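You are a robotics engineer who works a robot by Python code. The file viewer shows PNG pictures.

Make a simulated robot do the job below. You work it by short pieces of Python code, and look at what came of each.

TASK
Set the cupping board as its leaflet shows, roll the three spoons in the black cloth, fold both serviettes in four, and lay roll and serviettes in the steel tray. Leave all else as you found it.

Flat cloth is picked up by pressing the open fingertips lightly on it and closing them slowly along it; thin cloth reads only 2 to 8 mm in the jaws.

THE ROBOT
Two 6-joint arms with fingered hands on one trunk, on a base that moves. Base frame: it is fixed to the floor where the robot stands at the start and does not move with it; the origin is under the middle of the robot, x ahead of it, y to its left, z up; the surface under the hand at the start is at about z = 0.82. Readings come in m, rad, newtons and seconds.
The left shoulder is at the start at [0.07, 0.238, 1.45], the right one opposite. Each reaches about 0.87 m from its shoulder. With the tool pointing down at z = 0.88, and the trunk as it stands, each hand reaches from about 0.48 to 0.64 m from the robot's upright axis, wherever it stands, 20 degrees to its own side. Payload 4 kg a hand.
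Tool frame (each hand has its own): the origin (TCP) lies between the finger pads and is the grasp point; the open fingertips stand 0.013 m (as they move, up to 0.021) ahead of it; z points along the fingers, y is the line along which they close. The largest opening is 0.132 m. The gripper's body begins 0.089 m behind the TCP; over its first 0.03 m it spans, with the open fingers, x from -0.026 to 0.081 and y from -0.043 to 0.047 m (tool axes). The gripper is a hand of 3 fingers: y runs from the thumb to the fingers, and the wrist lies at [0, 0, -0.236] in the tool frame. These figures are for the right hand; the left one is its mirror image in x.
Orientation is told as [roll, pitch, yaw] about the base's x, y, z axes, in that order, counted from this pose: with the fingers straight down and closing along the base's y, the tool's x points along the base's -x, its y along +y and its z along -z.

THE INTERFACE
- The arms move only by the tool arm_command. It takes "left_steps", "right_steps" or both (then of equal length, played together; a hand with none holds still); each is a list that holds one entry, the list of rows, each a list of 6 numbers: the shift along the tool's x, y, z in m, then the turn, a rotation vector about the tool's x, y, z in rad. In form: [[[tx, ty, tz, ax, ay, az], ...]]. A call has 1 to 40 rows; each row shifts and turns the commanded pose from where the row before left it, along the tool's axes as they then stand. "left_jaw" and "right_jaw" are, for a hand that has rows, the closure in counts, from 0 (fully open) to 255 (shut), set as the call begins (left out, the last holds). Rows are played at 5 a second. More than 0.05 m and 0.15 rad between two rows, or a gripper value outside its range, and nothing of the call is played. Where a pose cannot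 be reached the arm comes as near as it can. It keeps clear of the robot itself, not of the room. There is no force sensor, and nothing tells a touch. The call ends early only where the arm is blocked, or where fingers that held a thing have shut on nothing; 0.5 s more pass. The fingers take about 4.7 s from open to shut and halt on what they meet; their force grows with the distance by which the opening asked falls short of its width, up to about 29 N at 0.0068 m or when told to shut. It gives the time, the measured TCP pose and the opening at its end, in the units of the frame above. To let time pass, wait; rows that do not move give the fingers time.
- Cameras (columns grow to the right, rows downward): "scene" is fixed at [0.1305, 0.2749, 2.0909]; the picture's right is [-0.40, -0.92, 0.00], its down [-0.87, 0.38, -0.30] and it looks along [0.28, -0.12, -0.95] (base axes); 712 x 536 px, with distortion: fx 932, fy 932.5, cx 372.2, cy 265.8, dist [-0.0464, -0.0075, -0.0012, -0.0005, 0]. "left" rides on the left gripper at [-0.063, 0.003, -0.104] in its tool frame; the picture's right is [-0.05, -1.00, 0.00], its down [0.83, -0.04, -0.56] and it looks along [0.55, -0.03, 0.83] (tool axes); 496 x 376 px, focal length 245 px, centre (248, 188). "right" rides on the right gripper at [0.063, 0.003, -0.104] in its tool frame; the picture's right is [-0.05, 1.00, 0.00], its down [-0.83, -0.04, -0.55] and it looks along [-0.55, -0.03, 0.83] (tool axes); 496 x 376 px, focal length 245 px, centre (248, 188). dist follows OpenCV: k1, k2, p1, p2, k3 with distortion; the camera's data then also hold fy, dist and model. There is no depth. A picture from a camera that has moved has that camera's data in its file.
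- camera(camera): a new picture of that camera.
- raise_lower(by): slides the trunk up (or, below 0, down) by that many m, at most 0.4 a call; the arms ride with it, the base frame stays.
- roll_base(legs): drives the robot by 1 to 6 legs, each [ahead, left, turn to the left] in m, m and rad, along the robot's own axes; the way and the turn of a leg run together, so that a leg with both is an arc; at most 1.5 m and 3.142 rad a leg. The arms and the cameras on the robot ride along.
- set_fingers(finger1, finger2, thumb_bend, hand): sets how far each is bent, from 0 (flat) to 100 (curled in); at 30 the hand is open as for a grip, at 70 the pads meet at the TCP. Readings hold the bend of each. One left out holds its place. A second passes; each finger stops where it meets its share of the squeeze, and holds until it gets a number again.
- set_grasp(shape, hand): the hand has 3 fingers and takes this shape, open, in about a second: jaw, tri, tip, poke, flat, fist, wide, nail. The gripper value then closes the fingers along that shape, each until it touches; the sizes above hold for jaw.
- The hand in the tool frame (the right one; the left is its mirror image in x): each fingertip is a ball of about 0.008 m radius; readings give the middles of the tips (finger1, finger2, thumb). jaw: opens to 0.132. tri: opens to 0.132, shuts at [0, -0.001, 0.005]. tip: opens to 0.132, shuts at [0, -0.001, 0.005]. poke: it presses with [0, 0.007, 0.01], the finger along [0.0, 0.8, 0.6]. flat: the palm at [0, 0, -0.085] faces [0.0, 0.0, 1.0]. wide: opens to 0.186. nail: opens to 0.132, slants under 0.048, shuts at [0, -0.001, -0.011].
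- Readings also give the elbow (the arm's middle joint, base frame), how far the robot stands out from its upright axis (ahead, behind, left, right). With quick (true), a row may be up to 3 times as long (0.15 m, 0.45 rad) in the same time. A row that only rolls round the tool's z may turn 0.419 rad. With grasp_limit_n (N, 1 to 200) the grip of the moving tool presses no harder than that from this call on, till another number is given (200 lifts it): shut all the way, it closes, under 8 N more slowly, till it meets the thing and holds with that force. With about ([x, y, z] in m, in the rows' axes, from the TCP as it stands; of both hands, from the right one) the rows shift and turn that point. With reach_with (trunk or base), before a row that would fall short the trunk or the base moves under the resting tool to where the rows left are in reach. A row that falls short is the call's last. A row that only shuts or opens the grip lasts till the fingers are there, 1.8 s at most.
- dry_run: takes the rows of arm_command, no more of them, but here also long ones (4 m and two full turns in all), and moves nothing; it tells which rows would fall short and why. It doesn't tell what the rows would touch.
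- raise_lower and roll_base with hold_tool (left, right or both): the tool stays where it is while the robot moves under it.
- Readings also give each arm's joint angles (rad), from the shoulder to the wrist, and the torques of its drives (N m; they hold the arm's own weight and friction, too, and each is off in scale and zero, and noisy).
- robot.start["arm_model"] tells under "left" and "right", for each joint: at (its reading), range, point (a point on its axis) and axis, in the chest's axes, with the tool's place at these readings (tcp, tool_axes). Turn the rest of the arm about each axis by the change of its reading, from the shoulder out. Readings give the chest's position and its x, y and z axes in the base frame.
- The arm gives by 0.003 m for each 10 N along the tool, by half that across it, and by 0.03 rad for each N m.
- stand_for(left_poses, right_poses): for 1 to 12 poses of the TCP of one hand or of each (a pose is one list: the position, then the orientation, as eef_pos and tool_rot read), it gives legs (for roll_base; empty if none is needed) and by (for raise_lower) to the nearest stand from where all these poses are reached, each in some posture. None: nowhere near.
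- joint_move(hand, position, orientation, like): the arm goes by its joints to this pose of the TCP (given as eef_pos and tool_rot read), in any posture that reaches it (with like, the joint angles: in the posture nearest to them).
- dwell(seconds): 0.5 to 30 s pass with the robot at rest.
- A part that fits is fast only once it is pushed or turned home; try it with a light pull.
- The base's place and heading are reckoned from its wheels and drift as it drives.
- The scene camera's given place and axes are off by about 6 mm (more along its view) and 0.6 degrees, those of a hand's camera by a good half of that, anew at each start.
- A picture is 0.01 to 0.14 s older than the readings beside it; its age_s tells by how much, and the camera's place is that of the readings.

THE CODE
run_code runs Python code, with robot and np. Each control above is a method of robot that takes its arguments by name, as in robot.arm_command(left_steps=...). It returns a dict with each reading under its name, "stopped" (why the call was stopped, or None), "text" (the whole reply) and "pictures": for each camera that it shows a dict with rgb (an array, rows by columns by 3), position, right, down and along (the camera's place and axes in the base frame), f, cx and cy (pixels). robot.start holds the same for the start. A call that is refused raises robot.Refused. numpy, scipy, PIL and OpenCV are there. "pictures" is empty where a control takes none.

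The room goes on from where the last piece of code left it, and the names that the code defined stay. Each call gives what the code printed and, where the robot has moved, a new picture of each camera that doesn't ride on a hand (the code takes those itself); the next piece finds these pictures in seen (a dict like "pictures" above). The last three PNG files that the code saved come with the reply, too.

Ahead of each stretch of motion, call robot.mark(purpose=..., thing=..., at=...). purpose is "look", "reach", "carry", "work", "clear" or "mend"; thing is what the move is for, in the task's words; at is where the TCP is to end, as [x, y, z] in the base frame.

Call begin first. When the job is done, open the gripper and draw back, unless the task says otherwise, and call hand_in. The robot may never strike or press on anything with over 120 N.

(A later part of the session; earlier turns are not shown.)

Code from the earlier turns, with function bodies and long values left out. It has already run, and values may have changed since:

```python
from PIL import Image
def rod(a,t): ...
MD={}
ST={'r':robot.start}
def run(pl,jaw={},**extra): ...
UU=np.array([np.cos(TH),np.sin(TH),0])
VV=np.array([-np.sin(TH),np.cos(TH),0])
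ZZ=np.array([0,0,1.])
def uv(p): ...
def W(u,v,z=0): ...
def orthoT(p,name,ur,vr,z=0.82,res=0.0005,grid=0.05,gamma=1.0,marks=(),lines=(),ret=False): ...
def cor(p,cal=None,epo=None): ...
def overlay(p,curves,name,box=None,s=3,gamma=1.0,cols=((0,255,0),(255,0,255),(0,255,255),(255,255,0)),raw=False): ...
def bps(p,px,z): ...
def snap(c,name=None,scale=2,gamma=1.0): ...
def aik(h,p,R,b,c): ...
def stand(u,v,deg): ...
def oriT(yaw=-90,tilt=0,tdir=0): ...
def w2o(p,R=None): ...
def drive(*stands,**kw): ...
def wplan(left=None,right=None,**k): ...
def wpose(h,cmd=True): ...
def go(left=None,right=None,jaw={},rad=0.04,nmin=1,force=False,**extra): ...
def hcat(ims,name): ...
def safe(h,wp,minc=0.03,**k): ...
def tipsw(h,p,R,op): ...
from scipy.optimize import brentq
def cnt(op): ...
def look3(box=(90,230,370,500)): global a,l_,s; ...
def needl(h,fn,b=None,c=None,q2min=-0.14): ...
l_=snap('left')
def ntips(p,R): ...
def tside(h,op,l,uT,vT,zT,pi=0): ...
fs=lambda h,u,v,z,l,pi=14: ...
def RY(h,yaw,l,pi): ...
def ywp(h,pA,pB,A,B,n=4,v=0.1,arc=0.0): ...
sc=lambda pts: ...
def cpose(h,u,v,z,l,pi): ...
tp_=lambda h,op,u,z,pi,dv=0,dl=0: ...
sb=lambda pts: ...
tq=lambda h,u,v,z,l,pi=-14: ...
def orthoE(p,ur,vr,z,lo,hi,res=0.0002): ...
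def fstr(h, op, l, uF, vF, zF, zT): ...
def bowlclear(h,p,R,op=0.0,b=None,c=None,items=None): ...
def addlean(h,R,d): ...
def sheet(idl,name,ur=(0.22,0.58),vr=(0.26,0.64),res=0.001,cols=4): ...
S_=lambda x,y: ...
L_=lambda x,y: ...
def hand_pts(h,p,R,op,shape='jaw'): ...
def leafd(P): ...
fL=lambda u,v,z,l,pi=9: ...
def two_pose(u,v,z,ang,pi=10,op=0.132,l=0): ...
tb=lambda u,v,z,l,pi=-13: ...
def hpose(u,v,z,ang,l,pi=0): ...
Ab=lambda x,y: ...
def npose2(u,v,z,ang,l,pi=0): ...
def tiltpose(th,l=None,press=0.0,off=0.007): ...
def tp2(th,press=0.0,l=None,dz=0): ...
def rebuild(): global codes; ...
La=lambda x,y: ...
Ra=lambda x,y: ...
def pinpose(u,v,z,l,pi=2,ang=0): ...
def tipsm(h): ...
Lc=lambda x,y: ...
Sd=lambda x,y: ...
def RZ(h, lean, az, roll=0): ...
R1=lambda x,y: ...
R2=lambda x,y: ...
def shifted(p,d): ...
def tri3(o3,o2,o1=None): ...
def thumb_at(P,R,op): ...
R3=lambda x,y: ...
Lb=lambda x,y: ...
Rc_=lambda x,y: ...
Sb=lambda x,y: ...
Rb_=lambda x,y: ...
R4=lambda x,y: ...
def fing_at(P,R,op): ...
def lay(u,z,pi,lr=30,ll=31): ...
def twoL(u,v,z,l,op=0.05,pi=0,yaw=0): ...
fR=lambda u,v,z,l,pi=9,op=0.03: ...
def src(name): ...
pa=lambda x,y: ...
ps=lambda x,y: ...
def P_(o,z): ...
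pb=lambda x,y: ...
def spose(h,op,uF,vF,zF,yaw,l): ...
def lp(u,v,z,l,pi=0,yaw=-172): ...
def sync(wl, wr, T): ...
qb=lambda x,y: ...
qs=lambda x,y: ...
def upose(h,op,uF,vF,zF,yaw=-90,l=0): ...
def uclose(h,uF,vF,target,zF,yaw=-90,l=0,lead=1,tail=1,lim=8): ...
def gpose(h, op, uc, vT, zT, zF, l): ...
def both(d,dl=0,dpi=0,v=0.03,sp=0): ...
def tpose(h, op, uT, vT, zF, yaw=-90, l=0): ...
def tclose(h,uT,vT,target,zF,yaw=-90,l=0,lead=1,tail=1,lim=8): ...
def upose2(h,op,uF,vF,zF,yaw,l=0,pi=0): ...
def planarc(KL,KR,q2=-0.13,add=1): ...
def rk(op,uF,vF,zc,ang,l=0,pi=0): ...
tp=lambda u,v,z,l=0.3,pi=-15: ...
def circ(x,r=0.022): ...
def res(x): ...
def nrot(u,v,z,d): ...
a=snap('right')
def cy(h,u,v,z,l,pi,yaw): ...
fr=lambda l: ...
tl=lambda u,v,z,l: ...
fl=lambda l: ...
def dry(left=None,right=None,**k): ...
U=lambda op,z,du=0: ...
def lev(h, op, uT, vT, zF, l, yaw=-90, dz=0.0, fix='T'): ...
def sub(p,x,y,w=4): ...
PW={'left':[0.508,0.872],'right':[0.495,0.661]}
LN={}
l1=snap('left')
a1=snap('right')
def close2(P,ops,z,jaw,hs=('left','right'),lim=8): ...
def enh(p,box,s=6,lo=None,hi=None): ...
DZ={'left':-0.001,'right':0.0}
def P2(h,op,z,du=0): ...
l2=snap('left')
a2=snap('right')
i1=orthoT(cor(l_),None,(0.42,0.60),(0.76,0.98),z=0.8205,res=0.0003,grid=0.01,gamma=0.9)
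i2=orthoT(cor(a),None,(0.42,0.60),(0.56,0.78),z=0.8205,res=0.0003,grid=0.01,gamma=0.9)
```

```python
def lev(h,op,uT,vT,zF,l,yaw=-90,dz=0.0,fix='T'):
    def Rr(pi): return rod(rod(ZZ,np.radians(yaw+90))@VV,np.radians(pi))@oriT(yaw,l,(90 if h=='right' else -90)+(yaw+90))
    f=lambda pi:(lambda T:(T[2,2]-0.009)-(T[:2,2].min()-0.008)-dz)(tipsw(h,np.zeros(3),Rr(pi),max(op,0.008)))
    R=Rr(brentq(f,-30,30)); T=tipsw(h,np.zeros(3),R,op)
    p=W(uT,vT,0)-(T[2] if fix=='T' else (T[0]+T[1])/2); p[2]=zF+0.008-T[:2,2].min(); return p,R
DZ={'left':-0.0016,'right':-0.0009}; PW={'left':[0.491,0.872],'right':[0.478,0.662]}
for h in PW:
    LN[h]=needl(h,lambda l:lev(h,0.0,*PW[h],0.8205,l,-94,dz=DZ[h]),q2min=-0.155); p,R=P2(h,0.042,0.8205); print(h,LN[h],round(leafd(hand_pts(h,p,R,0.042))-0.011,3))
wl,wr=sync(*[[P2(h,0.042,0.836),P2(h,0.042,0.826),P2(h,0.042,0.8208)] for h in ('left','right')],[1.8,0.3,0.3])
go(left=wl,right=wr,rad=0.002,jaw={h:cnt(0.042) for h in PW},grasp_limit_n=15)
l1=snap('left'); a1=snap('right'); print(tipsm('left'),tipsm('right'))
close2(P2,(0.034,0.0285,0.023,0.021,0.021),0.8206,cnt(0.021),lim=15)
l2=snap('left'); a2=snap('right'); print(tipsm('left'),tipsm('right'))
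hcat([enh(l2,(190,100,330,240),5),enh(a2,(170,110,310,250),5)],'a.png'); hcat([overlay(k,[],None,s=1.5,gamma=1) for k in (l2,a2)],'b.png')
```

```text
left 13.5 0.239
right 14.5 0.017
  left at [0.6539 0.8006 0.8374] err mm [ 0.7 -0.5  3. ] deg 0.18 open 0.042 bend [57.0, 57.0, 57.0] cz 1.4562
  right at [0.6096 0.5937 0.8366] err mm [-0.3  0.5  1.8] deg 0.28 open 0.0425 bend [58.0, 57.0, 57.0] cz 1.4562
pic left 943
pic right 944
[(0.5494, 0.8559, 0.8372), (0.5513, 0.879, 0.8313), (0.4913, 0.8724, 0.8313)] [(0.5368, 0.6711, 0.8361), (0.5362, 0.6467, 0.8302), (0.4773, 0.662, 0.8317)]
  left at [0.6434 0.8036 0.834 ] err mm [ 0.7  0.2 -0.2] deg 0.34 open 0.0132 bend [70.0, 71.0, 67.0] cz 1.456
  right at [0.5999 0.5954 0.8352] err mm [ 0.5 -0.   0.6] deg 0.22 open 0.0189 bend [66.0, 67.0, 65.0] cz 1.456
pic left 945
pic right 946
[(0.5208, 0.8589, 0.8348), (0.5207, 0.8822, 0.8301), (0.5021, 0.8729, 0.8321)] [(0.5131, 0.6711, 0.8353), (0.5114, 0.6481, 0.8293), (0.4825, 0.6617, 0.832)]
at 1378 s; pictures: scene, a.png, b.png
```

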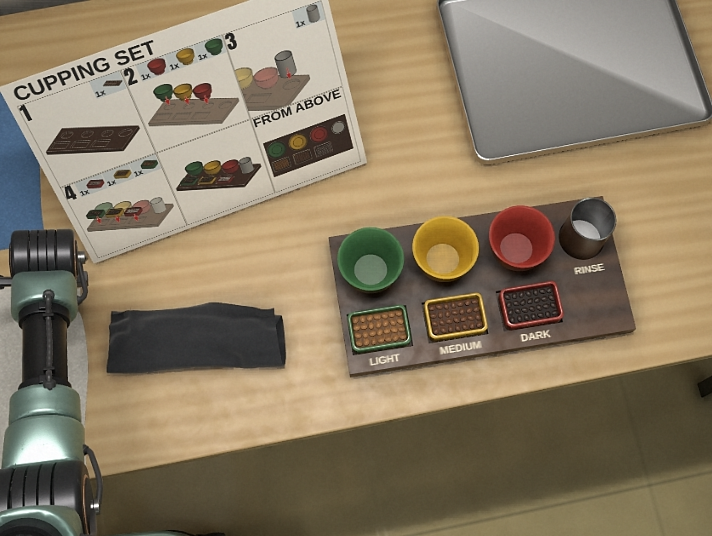

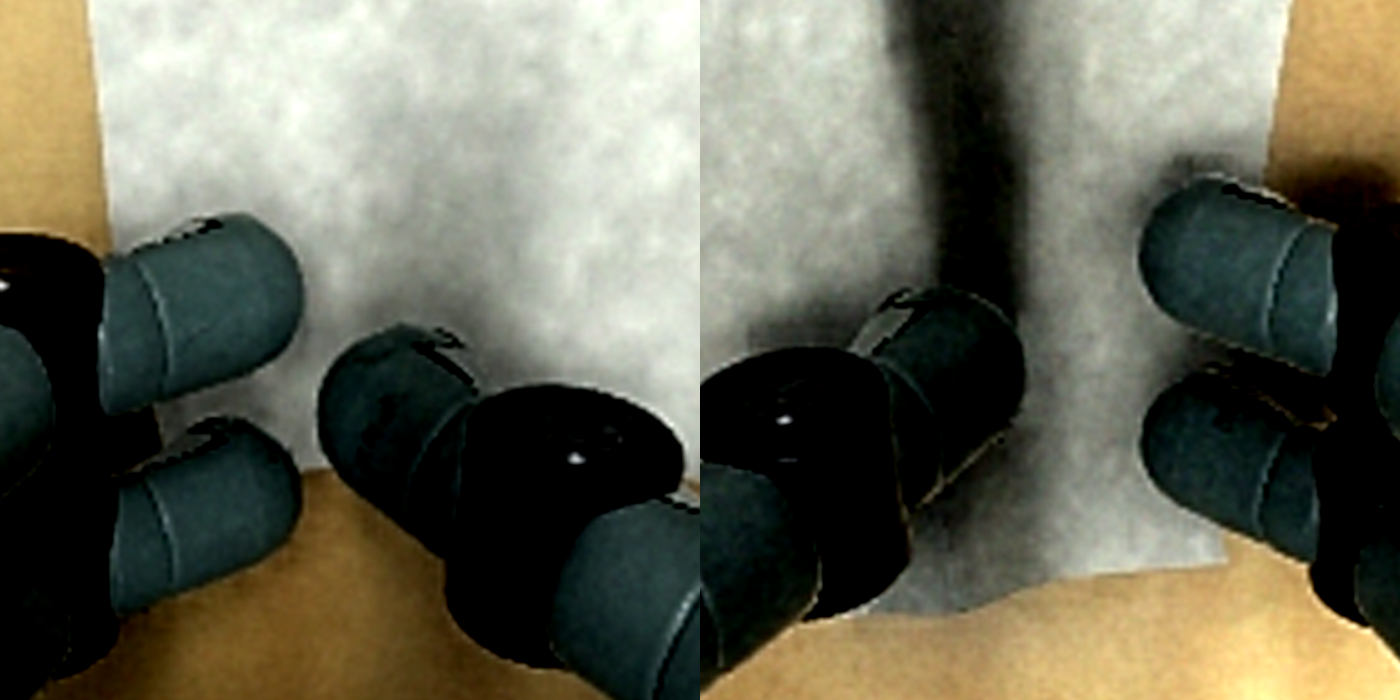

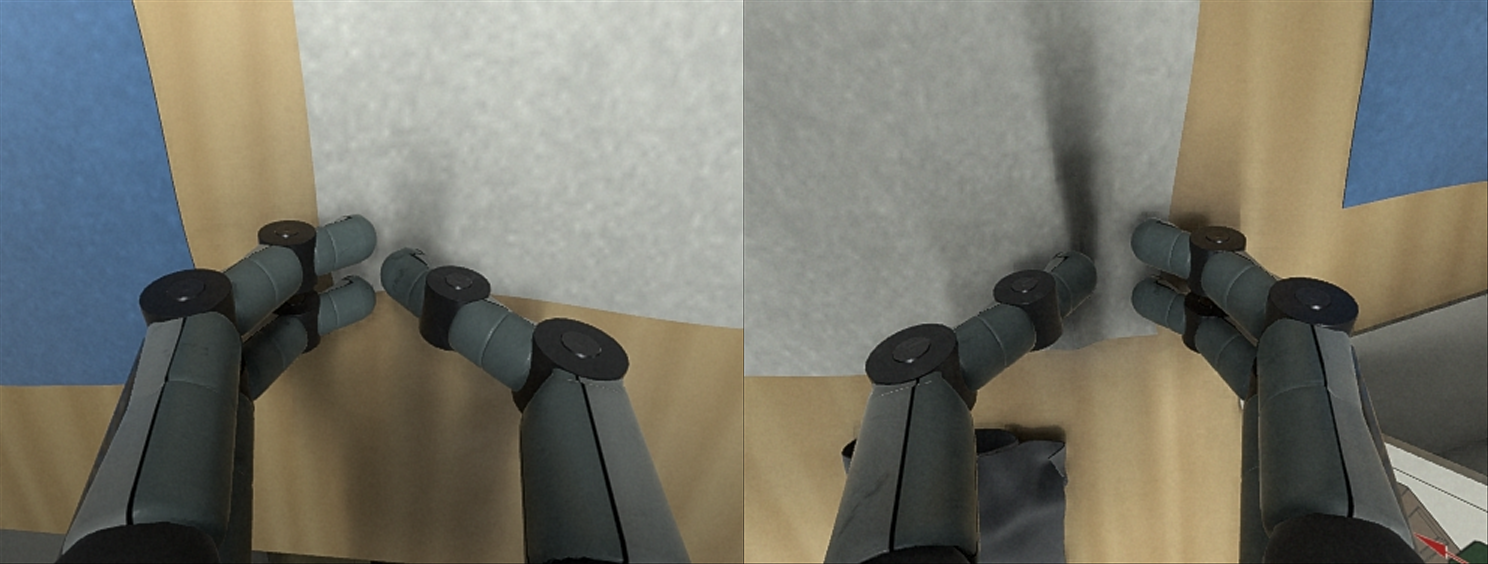

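```python
print(ST['r']['left_fingertips'],ST['r']['right_fingertips'])
PW['right'][0]=0.4825; DZ['right']=-0.0012
seq=[w2o(*P2('right',op,z)) for op,z in ((0.013,0.8196),(0.008,0.8190),(0.003,0.8188),(0.0,0.8188),(0.0,0.8188),(0.0,0.8188),(0.0,0.8188),(0.0,0.8188),(0.0,0.8188),(0.0,0.8188))]
DZ['left']=-0.0003; PW['left']=[0.468,0.869]
LN['left']=needl('left',lambda l:lev('left',0.0,0.49,0.869,0.8205,l,-94,dz=DZ['left']),q2min=-0.155)+0.5; print(LN)
pl=wplan(left=[(wpose('left')[0]+0.008*ZZ,wpose('left')[1],0.04),(*P2('left',0.048,0.829),0.012)],rad=0.003,nmin=10)['left']
n=max(len(pl),len(seq)); pl=pl+[pl[-1]]*(n-len(pl)); seq=seq+[seq[-1]]*(n-len(seq))
run({'left':pl,'right':seq},{'left':cnt(0.048),'right':255},grasp_limit_n=12)
l2=snap('left'); a2=snap('right'); print(tipsm('left'),tipsm('right')); print(ST['r']['left_fingertips'],ST['r']['right_fingertips'])
hcat([enh(l2,(190,100,330,240),5),enh(a2,(170,110,310,250),5)],'a.png'); hcat([overlay(k,[],None,s=1.5,gamma=1) for k in (l2,a2)],'b.png')
```

```text
[[-0.0119, 0.011, 0.0032], [0.0117, 0.0089, 0.0023], [0.0006, -0.0087, 0.0008]] [[0.0117, 0.0149, 0.0044], [-0.0121, 0.0142, 0.0044], [0.0006, -0.0152, 0.002]]
{'left': 14.0, 'right': 14.5}
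STOPPED stopped in row 5 (right hand): the held thing left the tool; the commanded pose is now the measured one
  left at [0.6391 0.8021 0.8413] err mm [ 6.1  1.3 -2. ] deg 2.49 open 0.0486 bend [56.0, 55.0, 55.0] cz 1.4559
  right at [0.5943 0.5975 0.8344] err mm [0.9 0.4 1.1] deg 0.29 open 0.0042 bend [72.0, 72.0, 72.0] cz 1.4559
pic left 947
pic right 948
[(0.5378, 0.8549, 0.8425), (0.5396, 0.8781, 0.8366), (0.4726, 0.8711, 0.8338)] [(0.4965, 0.6718, 0.8352), (0.4964, 0.6493, 0.8305), (0.4878, 0.6616, 0.8338)]
[[-0.0121, 0.0321, 0.0046], [0.0119, 0.0318, 0.0049], [0.0, -0.0345, 0.0046]] [[0.0109, 0.0043, 0.0026], [-0.0121, 0.005, 0.0018], [0.0004, -0.0038, 0.0001]]
at 1380 s; pictures: scene, a.png, b.png
```

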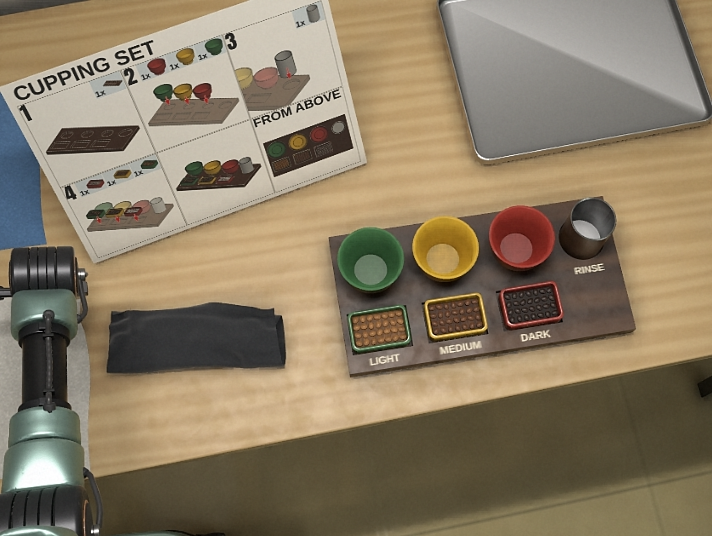

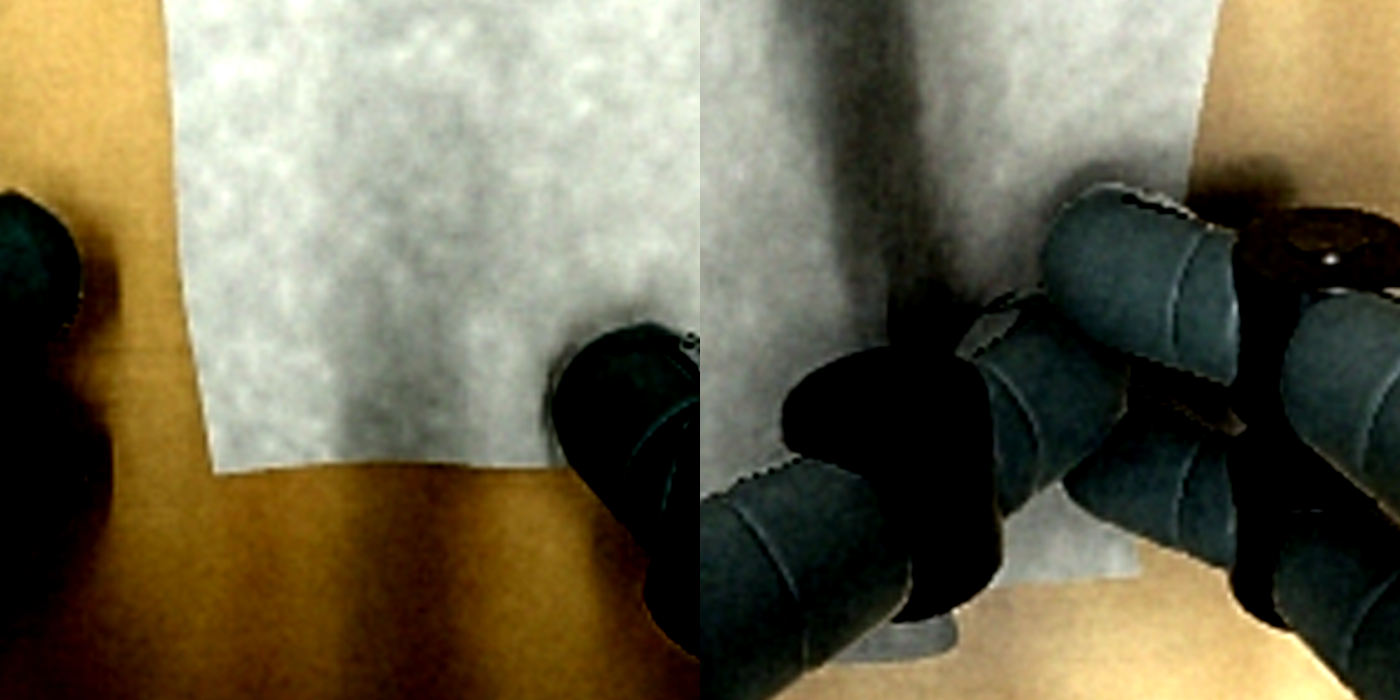

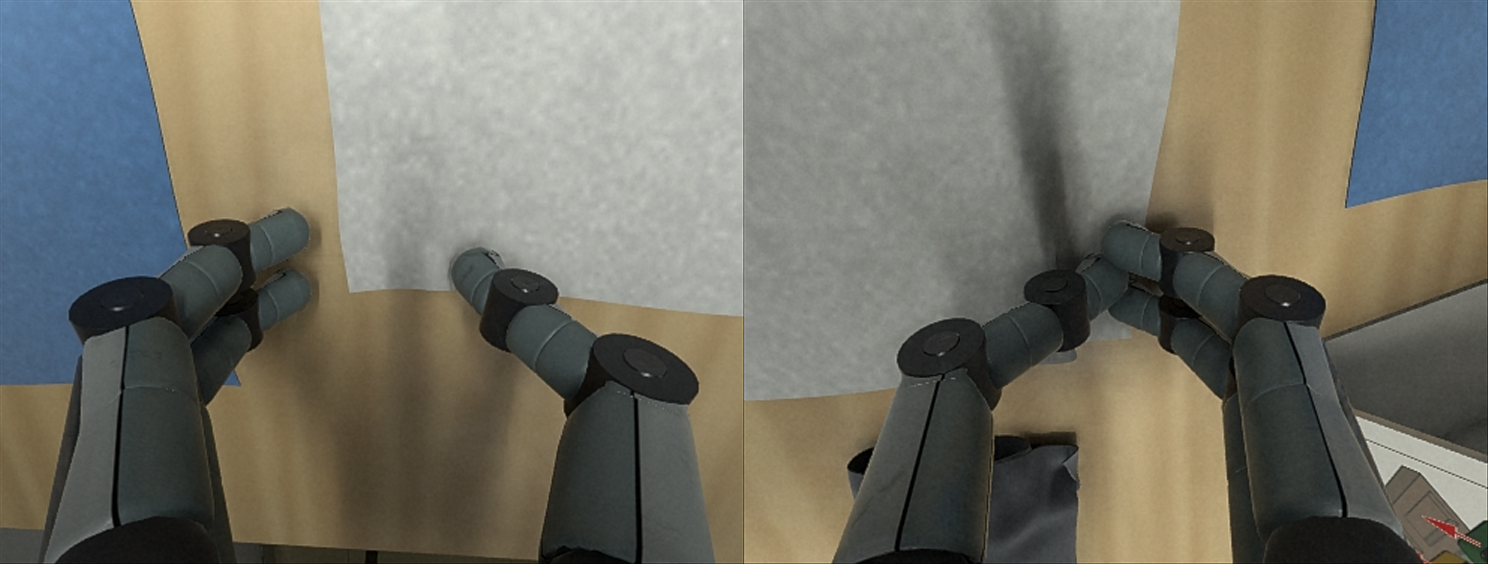

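```python
pR,RR=wpose('right'); pL,RL=wpose('left')
go(right=[(pR+0.016*ZZ-0.004*UU,RR,0.04)],left=[(pL+0.016*ZZ,RL,0.04)])
look3((0,180,280,500)); hcat([overlay(k,[],None,s=1.5,gamma=1) for k in (l_,a)],'a.png')
i1=orthoT(cor(l_),None,(0.42,0.60),(0.76,0.98),z=0.8205,res=0.0003,grid=0.01,gamma=0.9); i2=orthoT(cor(a),None,(0.42,0.60),(0.56,0.78),z=0.8205,res=0.0003,grid=0.01,gamma=0.9); hcat([i1,i2],'b.png')
print(MD['right']['rg'],MD['left']['rg'])
```

```text
left rows 3 err 0.0001 margins [1.45 0.02 1.04 2.77 0.69 2.97] min elbow z 1.162 jump 0.03 q [ 0.29 -0.15  0.    1.12  0.09 -1.32  0.03]
right rows 3 err 0.0001 margins [1.4  0.01 1.05 2.76 0.76 2.96] min elbow z 1.157 jump 0.03 q [ 0.25 -0.16  0.    1.15  0.1  -1.25 -0.03]
right hand would fall short: row 2, 3 (row 2: the arm would meet the robot's body; short by 0.006 m and 0.0 rad; no clear posture reaches the last pose from here; it does with the base 0.071 m ahead and 0.071 to the left; it does with the tool turned by [0.244, -0.052, 0.035] rad about the base axes; with reach_with the robot looks for a place from which the rows are in reach)
left fingertips at the last pose, as now bent (base frame): [[0.668, 0.783, 0.858], [0.673, 0.805, 0.852], [0.606, 0.808, 0.85]]
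right fingertips at the last pose, as now bent (base frame): [[0.598, 0.609, 0.852], [0.594, 0.586, 0.847], [0.586, 0.598, 0.85]]
Traceback (most recent call last):
  File "code606", line 2, in <module>
    go(right=[(pR+0.016*ZZ-0.004*UU,RR,0.04)],left=[(pL+0.016*ZZ,RL,0.04)])
    ~~^^^^^^^^^^^^^^^^^^^^^^^^^^^^^^^^^^^^^^^^^^^^^^^^^^^^^^^^^^^^^^^^^^^^^
  File "code16", line 29, in go
    check(pl); print(r['text']); raise RuntimeError('not in reach')
                                 ^^^^^^^^^^^^^^^^^^^^^^^^^^^^^^^^^^
RuntimeError: not in reach
at 1380 s; pictures: scene
```

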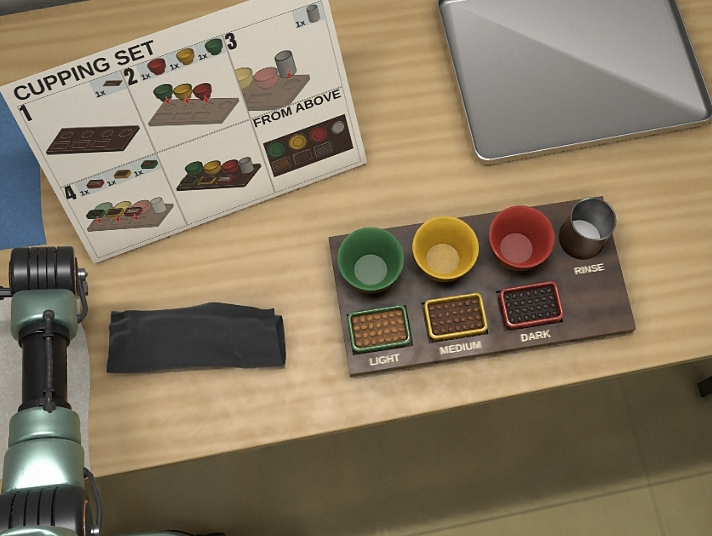

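```python
go(right=[(pR+0.016*ZZ-0.002*UU,addlean('right',RR,3),0.04)],left=[(pL+0.016*ZZ,addlean('left',RL,2),0.04)])
look3((0,180,280,500)); hcat([overlay(k,[],None,s=1.5,gamma=1) for k in (l_,a)],'a.png')
i1=orthoT(cor(l_),None,(0.42,0.60),(0.76,0.98),z=0.8205,res=0.0003,grid=0.01,gamma=0.9); i2=orthoT(cor(a),None,(0.42,0.60),(0.56,0.78),z=0.8205,res=0.0003,grid=0.01,gamma=0.9); hcat([i1,i2],'b.png')
print(MD['right']['rg'],MD['left']['rg'])
```

```text
left at [0.639  0.8021 0.8577] err mm [-0.1  0.   0.4] deg 0.22 open 0.0486 bend [56.0, 55.0, 55.0] cz 1.4559
  right at [0.5919 0.5977 0.8502] err mm [-0.4 -0.1 -0.2] deg 0.41 open 0.0 bend [71.0, 71.0, 70.0] cz 1.4559
pic right 949
pic left 950
pic scene 951
[[-1.1519  2.9671]
 [-0.175   2.5656]
 [ 0.      0.    ]
 [ 0.0349  2.5133]
 [-2.8623  2.8623]
 [-2.0071  2.0071]
 [-3.002   3.002 ]] [[-1.1519  2.9671]
 [-0.175   2.5656]
 [ 0.      0.    ]
 [ 0.0349  2.5133]
 [-2.8623  2.8623]
 [-2.0071  2.0071]
 [-3.002   3.002 ]]
at 1383 s; pictures: scene, s.png, a.png, b.png
```

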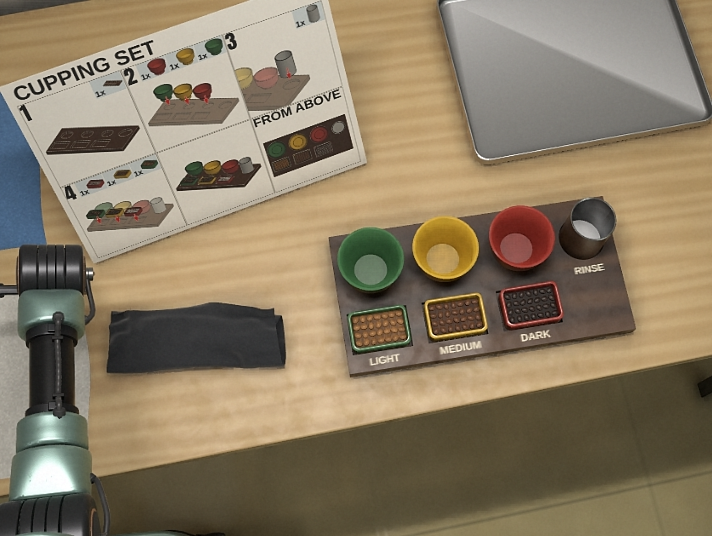

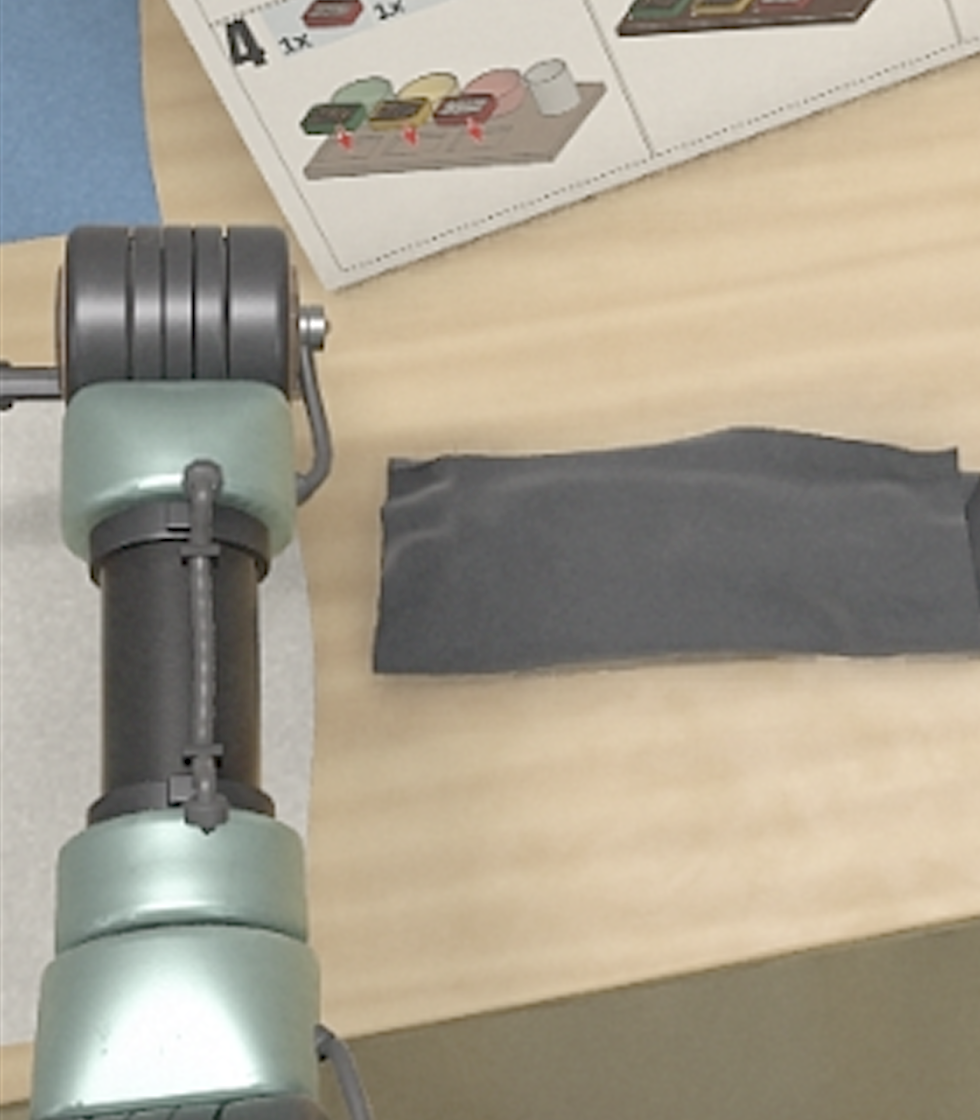

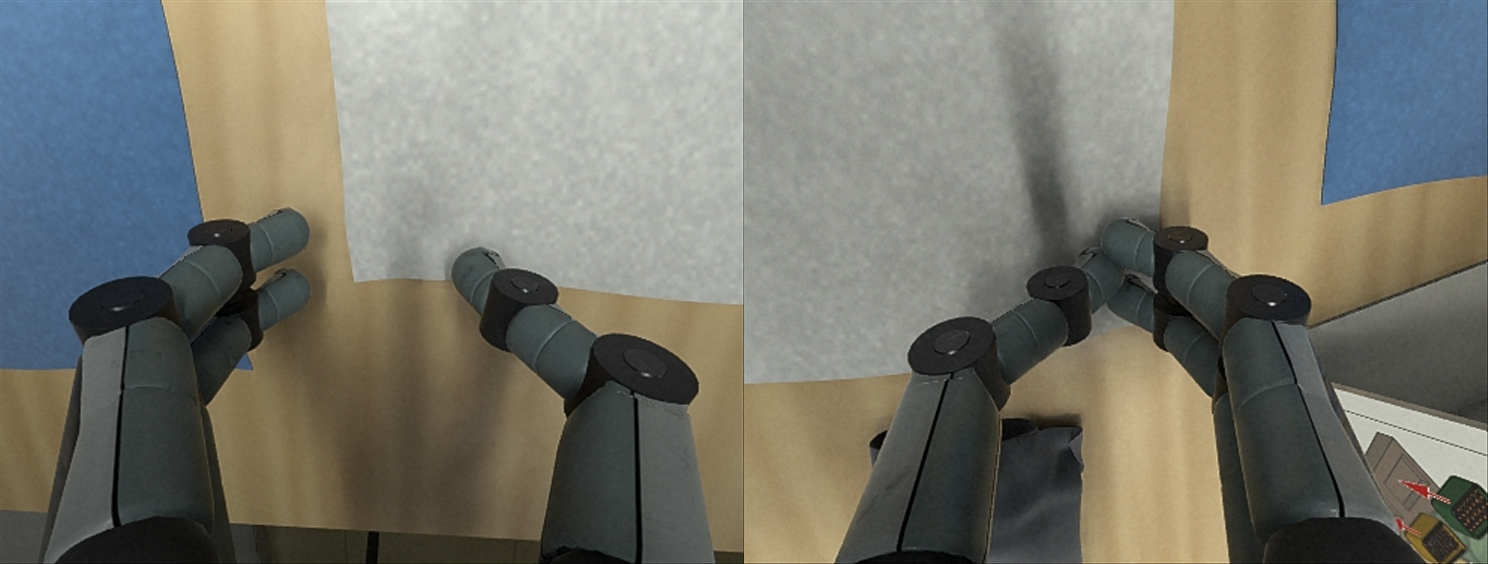

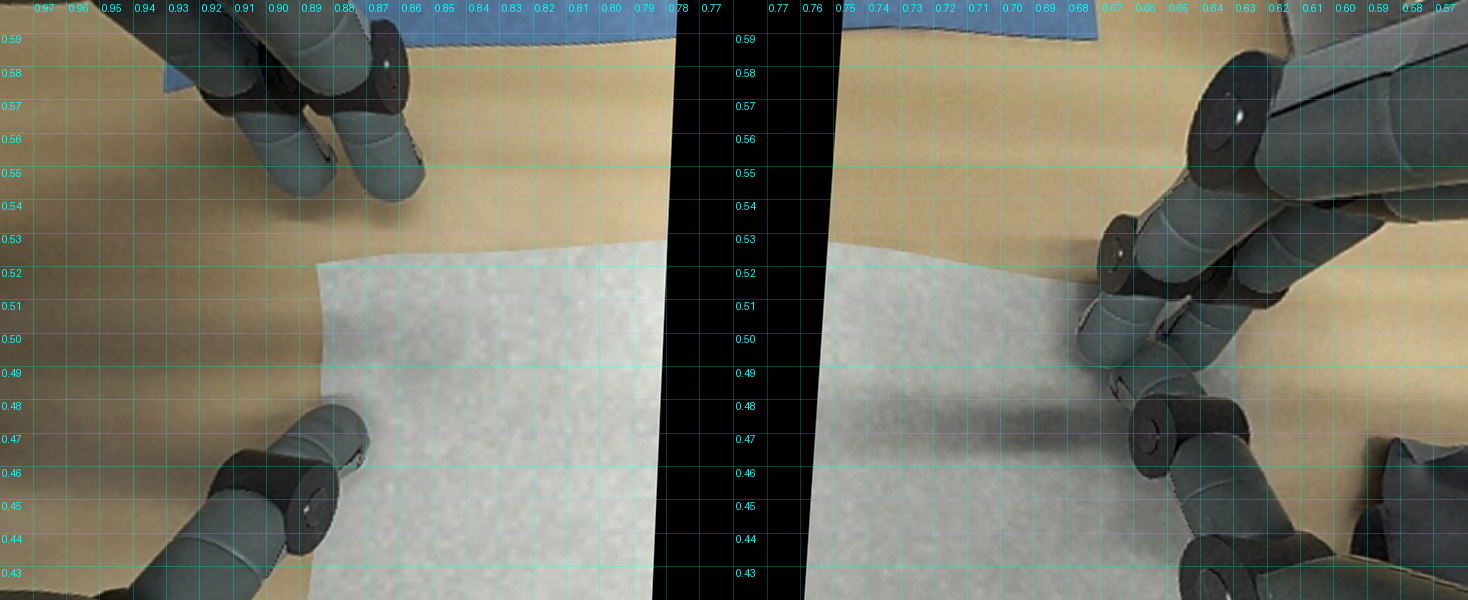

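```python
def Rh(h,l,pi,yaw=-90):
    return rod(rod(ZZ,np.radians(yaw+90))@VV,np.radians(pi))@oriT(yaw,l,(90 if h=='right' else -90)+(yaw+90))
def fp(h,op,u,v,z,l,pi,yaw=-90):
    R=Rh(h,l,pi,yaw); T=tipsw(h,np.zeros(3),R,op); return W(u,v,z)-T[1],R
def cp(h,u,v,z,l,pi,yaw=-90):
    R=Rh(h,l,pi,yaw); return W(u,v,z)-0.004*R[:,2],R
for bu,c in ((-0.15,1.456),(-0.15,1.40),(-0.12,1.456)):
    b=stand(bu,0.775,0); out=[]
    for f in (lambda l:fp('left',0.04,0.293,0.895,0.829,l,2),lambda l:fp('left',0.04,0.247,0.895,0.829,l,-38),lambda l:cp('left',0.17,0.875,0.90,l,-35),lambda l:cp('left',0.27,0.875,0.95,l,-10),lambda l:cp('left',0.395,0.865,0.842,l,10),lambda l:cp('right',0.39,0.635,0.842,l,10),lambda l:fp('right',0.04,0.247,0.655,0.829,l,-38),lambda l:cp('right',0.17,0.645,0.90,l,-35)):
        h='left' if len(out)<5 else 'right'; l=needl(h,f,b=b,c=c,q2min=-0.13); q=None if l is None else aik(h,*f(l),np.array(b),c)
        out.append((l,None if q is None else q[[0,3,5]].round(2).tolist()))
    print(bu,c,out)
print(tipsw('left',*fp('left',0.04,0.247,0.895,0.829,20,-38),0.04)@np.c_[UU,VV,ZZ])
```

```text
-0.15 1.456 [(18.5, [0.05, 1.36, -1.45]), (20.5, [-0.44, 1.56, -0.58]), (27.0, [-0.66, 1.96, -0.85]), (26.0, [-0.11, 1.85, -1.59]), (None, None), (None, None), (20.5, [-0.44, 1.56, -0.58]), (19.5, [-0.69, 2.01, -0.8])]
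-0.15 1.4 [(20.5, [0.02, 1.57, -1.62]), (23.0, [-0.51, 1.79, -0.74]), (29.0, [-0.7, 2.16, -1.0]), (27.5, [-0.08, 1.99, -1.75]), (18.0, [0.64, 0.7, -1.5]), (6.0, [0.61, 0.8, -1.58]), (23.0, [-0.51, 1.79, -0.74]), (21.5, [-0.73, 2.2, -0.96])]
-0.12 1.456 [(19.5, [-0.05, 1.47, -1.46]), (21.0, [-0.52, 1.61, -0.56]), (27.5, [-0.74, 2.0, -0.81]), (27.0, [-0.2, 1.93, -1.58]), (17.0, [0.6, 0.59, -1.35]), (5.5, [0.55, 0.71, -1.43]), (21.0, [-0.52, 1.61, -0.56]), (20.0, [-0.78, 2.04, -0.76])]
[[0.2419 0.8724 0.8355]
 [0.247  0.895  0.829 ]
 [0.1991 0.884  0.7977]]
at 1383 s; pictures: none, as the robot has not moved
```

```python
robot.mark(purpose='reach',thing='white serviette (near corners)',at=[float(x) for x in w2o(W(0.27,0.77,0.835))])
drive(stand(-0.125,0.772,-1))
wl=[(*fp('left',0.04,0.30,0.893,0.862,22,0),0.12)]; wr=[(*fp('right',0.04,0.29,0.657,0.862,22,0),0.12)]
safe('left',wl,op=0.04); safe('right',wr,op=0.04)
go(left=wl,right=wr,jaw={'left':cnt(0.04),'right':cnt(0.04)},nmin=8,grasp_limit_n=10)
look3((0,230,280,530)); hcat([overlay(k,[],None,s=1.5,gamma=1) for k in (l_,a)],'a.png')
i1=orthoT(cor(l_),None,(0.20,0.42),(0.76,0.98),z=0.8205,res=0.0003,grid=0.01,gamma=0.9); i2=orthoT(cor(a),None,(0.20,0.42),(0.56,0.78),z=0.8205,res=0.0003,grid=0.01,gamma=0.9); hcat([i1,i2],'b.png')
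```

```text
legs [[-0.104 -0.039  0.067]] stopped None now [-0.1269  0.764 ] deg -0.9 ep 43 t 1384.8
left rows 7 margin 0.05 leaflet (0.275, 'f1', [0.383, 0.871])
right rows 7 margin 0.01 leaflet (0.118, 'f1', [0.379, 0.661])
  left at [0.4101 0.8498 0.8704] err mm [ 1.2  0.4 -0.7] deg 0.18 open 0.0394 bend [58.0, 58.0, 58.0] cz 1.4559
  right at [0.3689 0.6358 0.8712] err mm [1.  0.2 0.1] deg 0.25 open 0.0387 bend [58.0, 58.0, 59.0] cz 1.4559
pic right 952
pic left 953
pic scene 954
at 1387 s; pictures: scene, s.png, a.png, b.png
```

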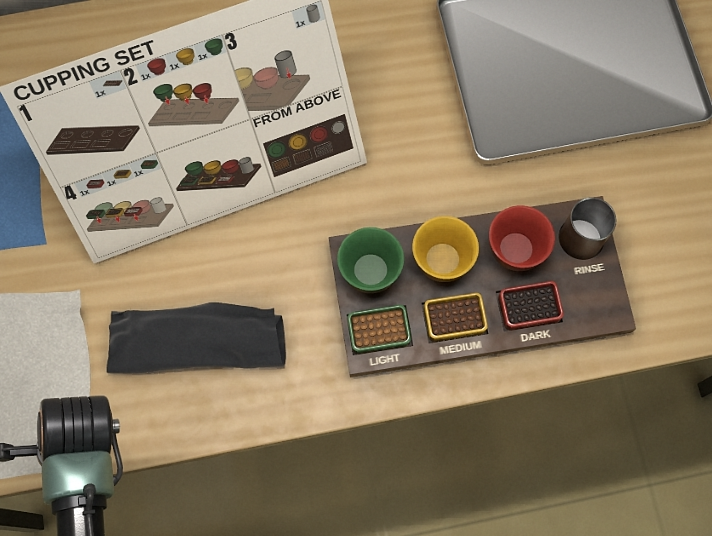

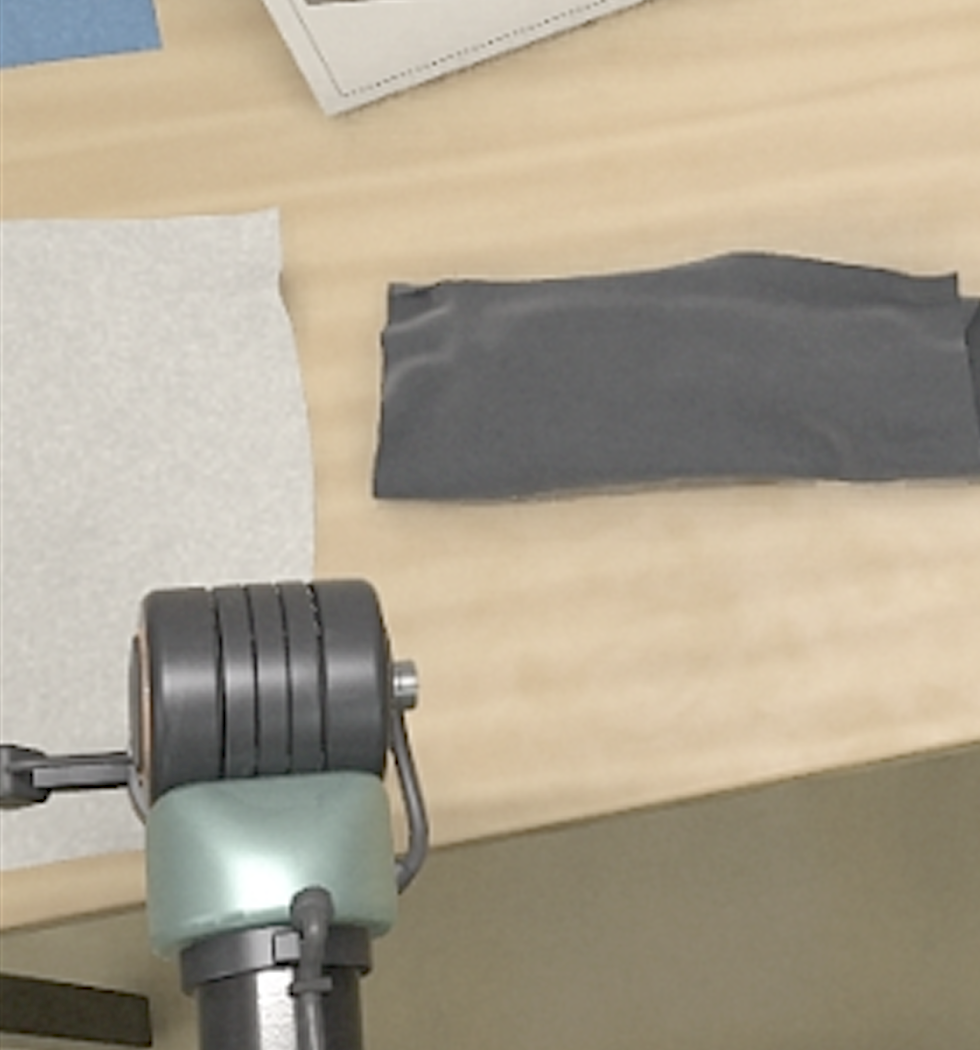

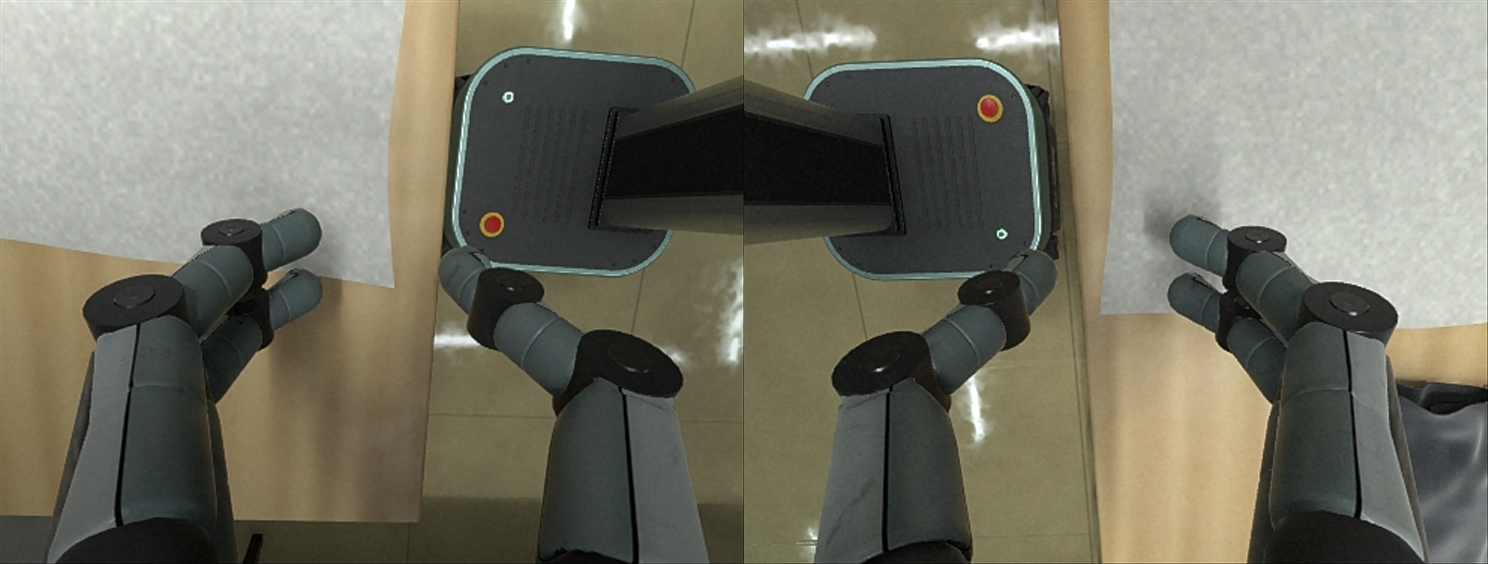

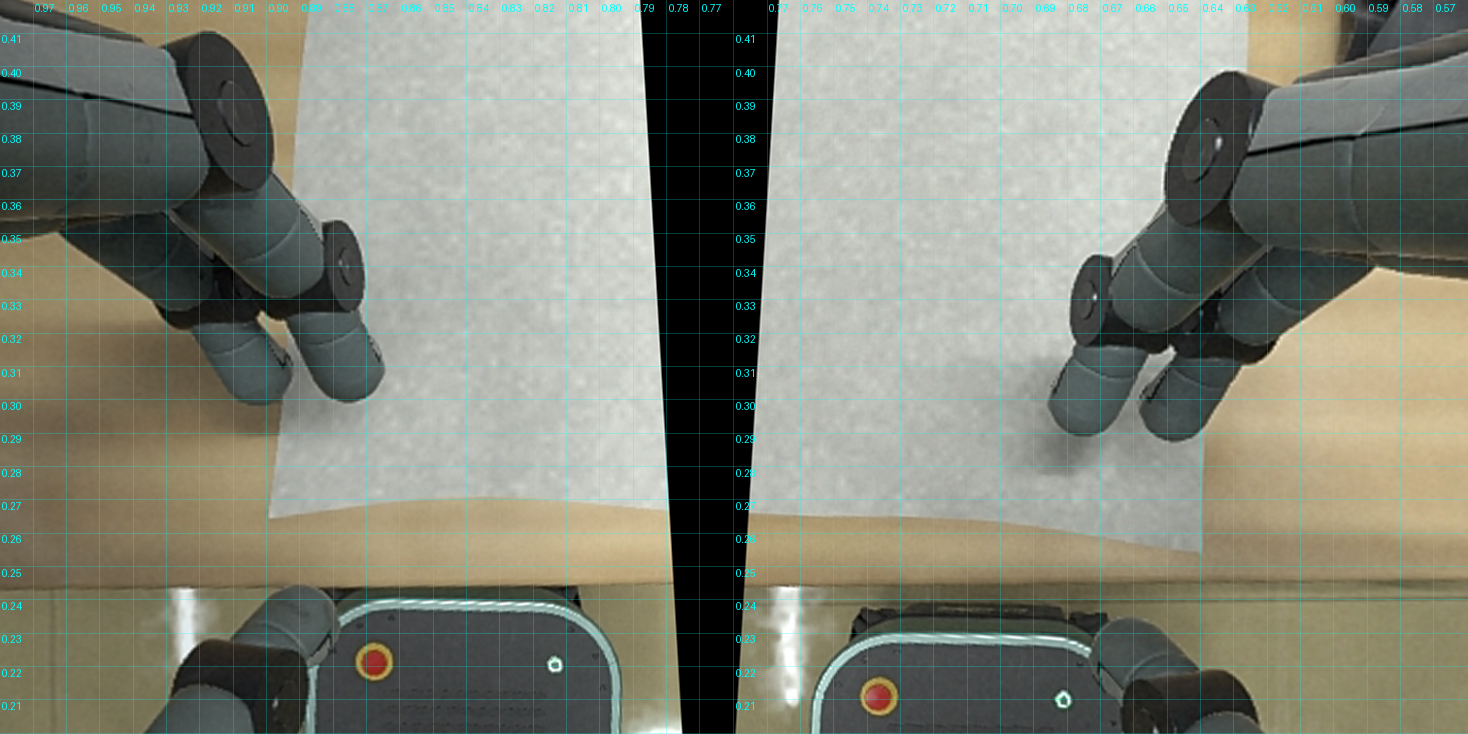

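```python
S0={'left':(0.300,0.887),'right':(0.290,0.650)}; E0={'left':(0.2485,0.885),'right':(0.2495,0.648)}
def dragwp(h,l):
    (u0,v0),(u1,v1)=S0[h],E0[h]; f=lambda t:(u0+(u1-u0)*t,v0+(v1-v0)*t)
    return [fp(h,0.04,u0,v0,0.836,l,1),fp(h,0.04,u0,v0,0.8285,l,1),fp(h,0.04,*f(0.25),0.8285,l,-4),fp(h,0.04,*f(0.6),0.8280,l+0.5,-20),fp(h,0.04,u1,v1,0.8275,l+1.5,-38)]
LN={'left':20,'right':21.5}
wl,wr=sync(dragwp('left',LN['left']),dragwp('right',LN['right']),[0.5,0.4,0.5,0.6,0.7])
safe('left',wl,op=0.04,rad=0.002); safe('right',wr,op=0.04,rad=0.002)
robot.mark(purpose='work',thing='white serviette (slide its near edge over the table edge)',at=[float(x) for x in w2o(W(0.225,0.77,0.815))])
go(left=wl,right=wr,rad=0.002)
look3((0,230,280,530)); hcat([overlay(k,[],None,s=1.5,gamma=1) for k in (l_,a)],'a.png'); print(tipsm('left'),tipsm('right'))
```

```text
left rows 15 margin 0.06 leaflet (0.338, 'f1', [0.272, 0.877])
right rows 14 margin 0.02 leaflet (0.203, 'f1', [0.262, 0.659])
  left at [0.3589 0.849  0.8188] err mm [1.8 0.3 1.4] deg 0.48 open 0.0392 bend [58.0, 58.0, 58.0] cz 1.456
  right at [0.3266 0.6326 0.8184] err mm [-0.1  0.3  0.8] deg 0.45 open 0.0385 bend [58.0, 58.0, 59.0] cz 1.456
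pic right 955
pic left 956
pic scene 957
[(0.2451, 0.8639, 0.8364), (0.2492, 0.8846, 0.8283), (0.2024, 0.8749, 0.7975)] [(0.2435, 0.6709, 0.8357), (0.2493, 0.6482, 0.8288), (0.2007, 0.6594, 0.7981)]
at 1391 s; pictures: scene, s.png, a.png
```

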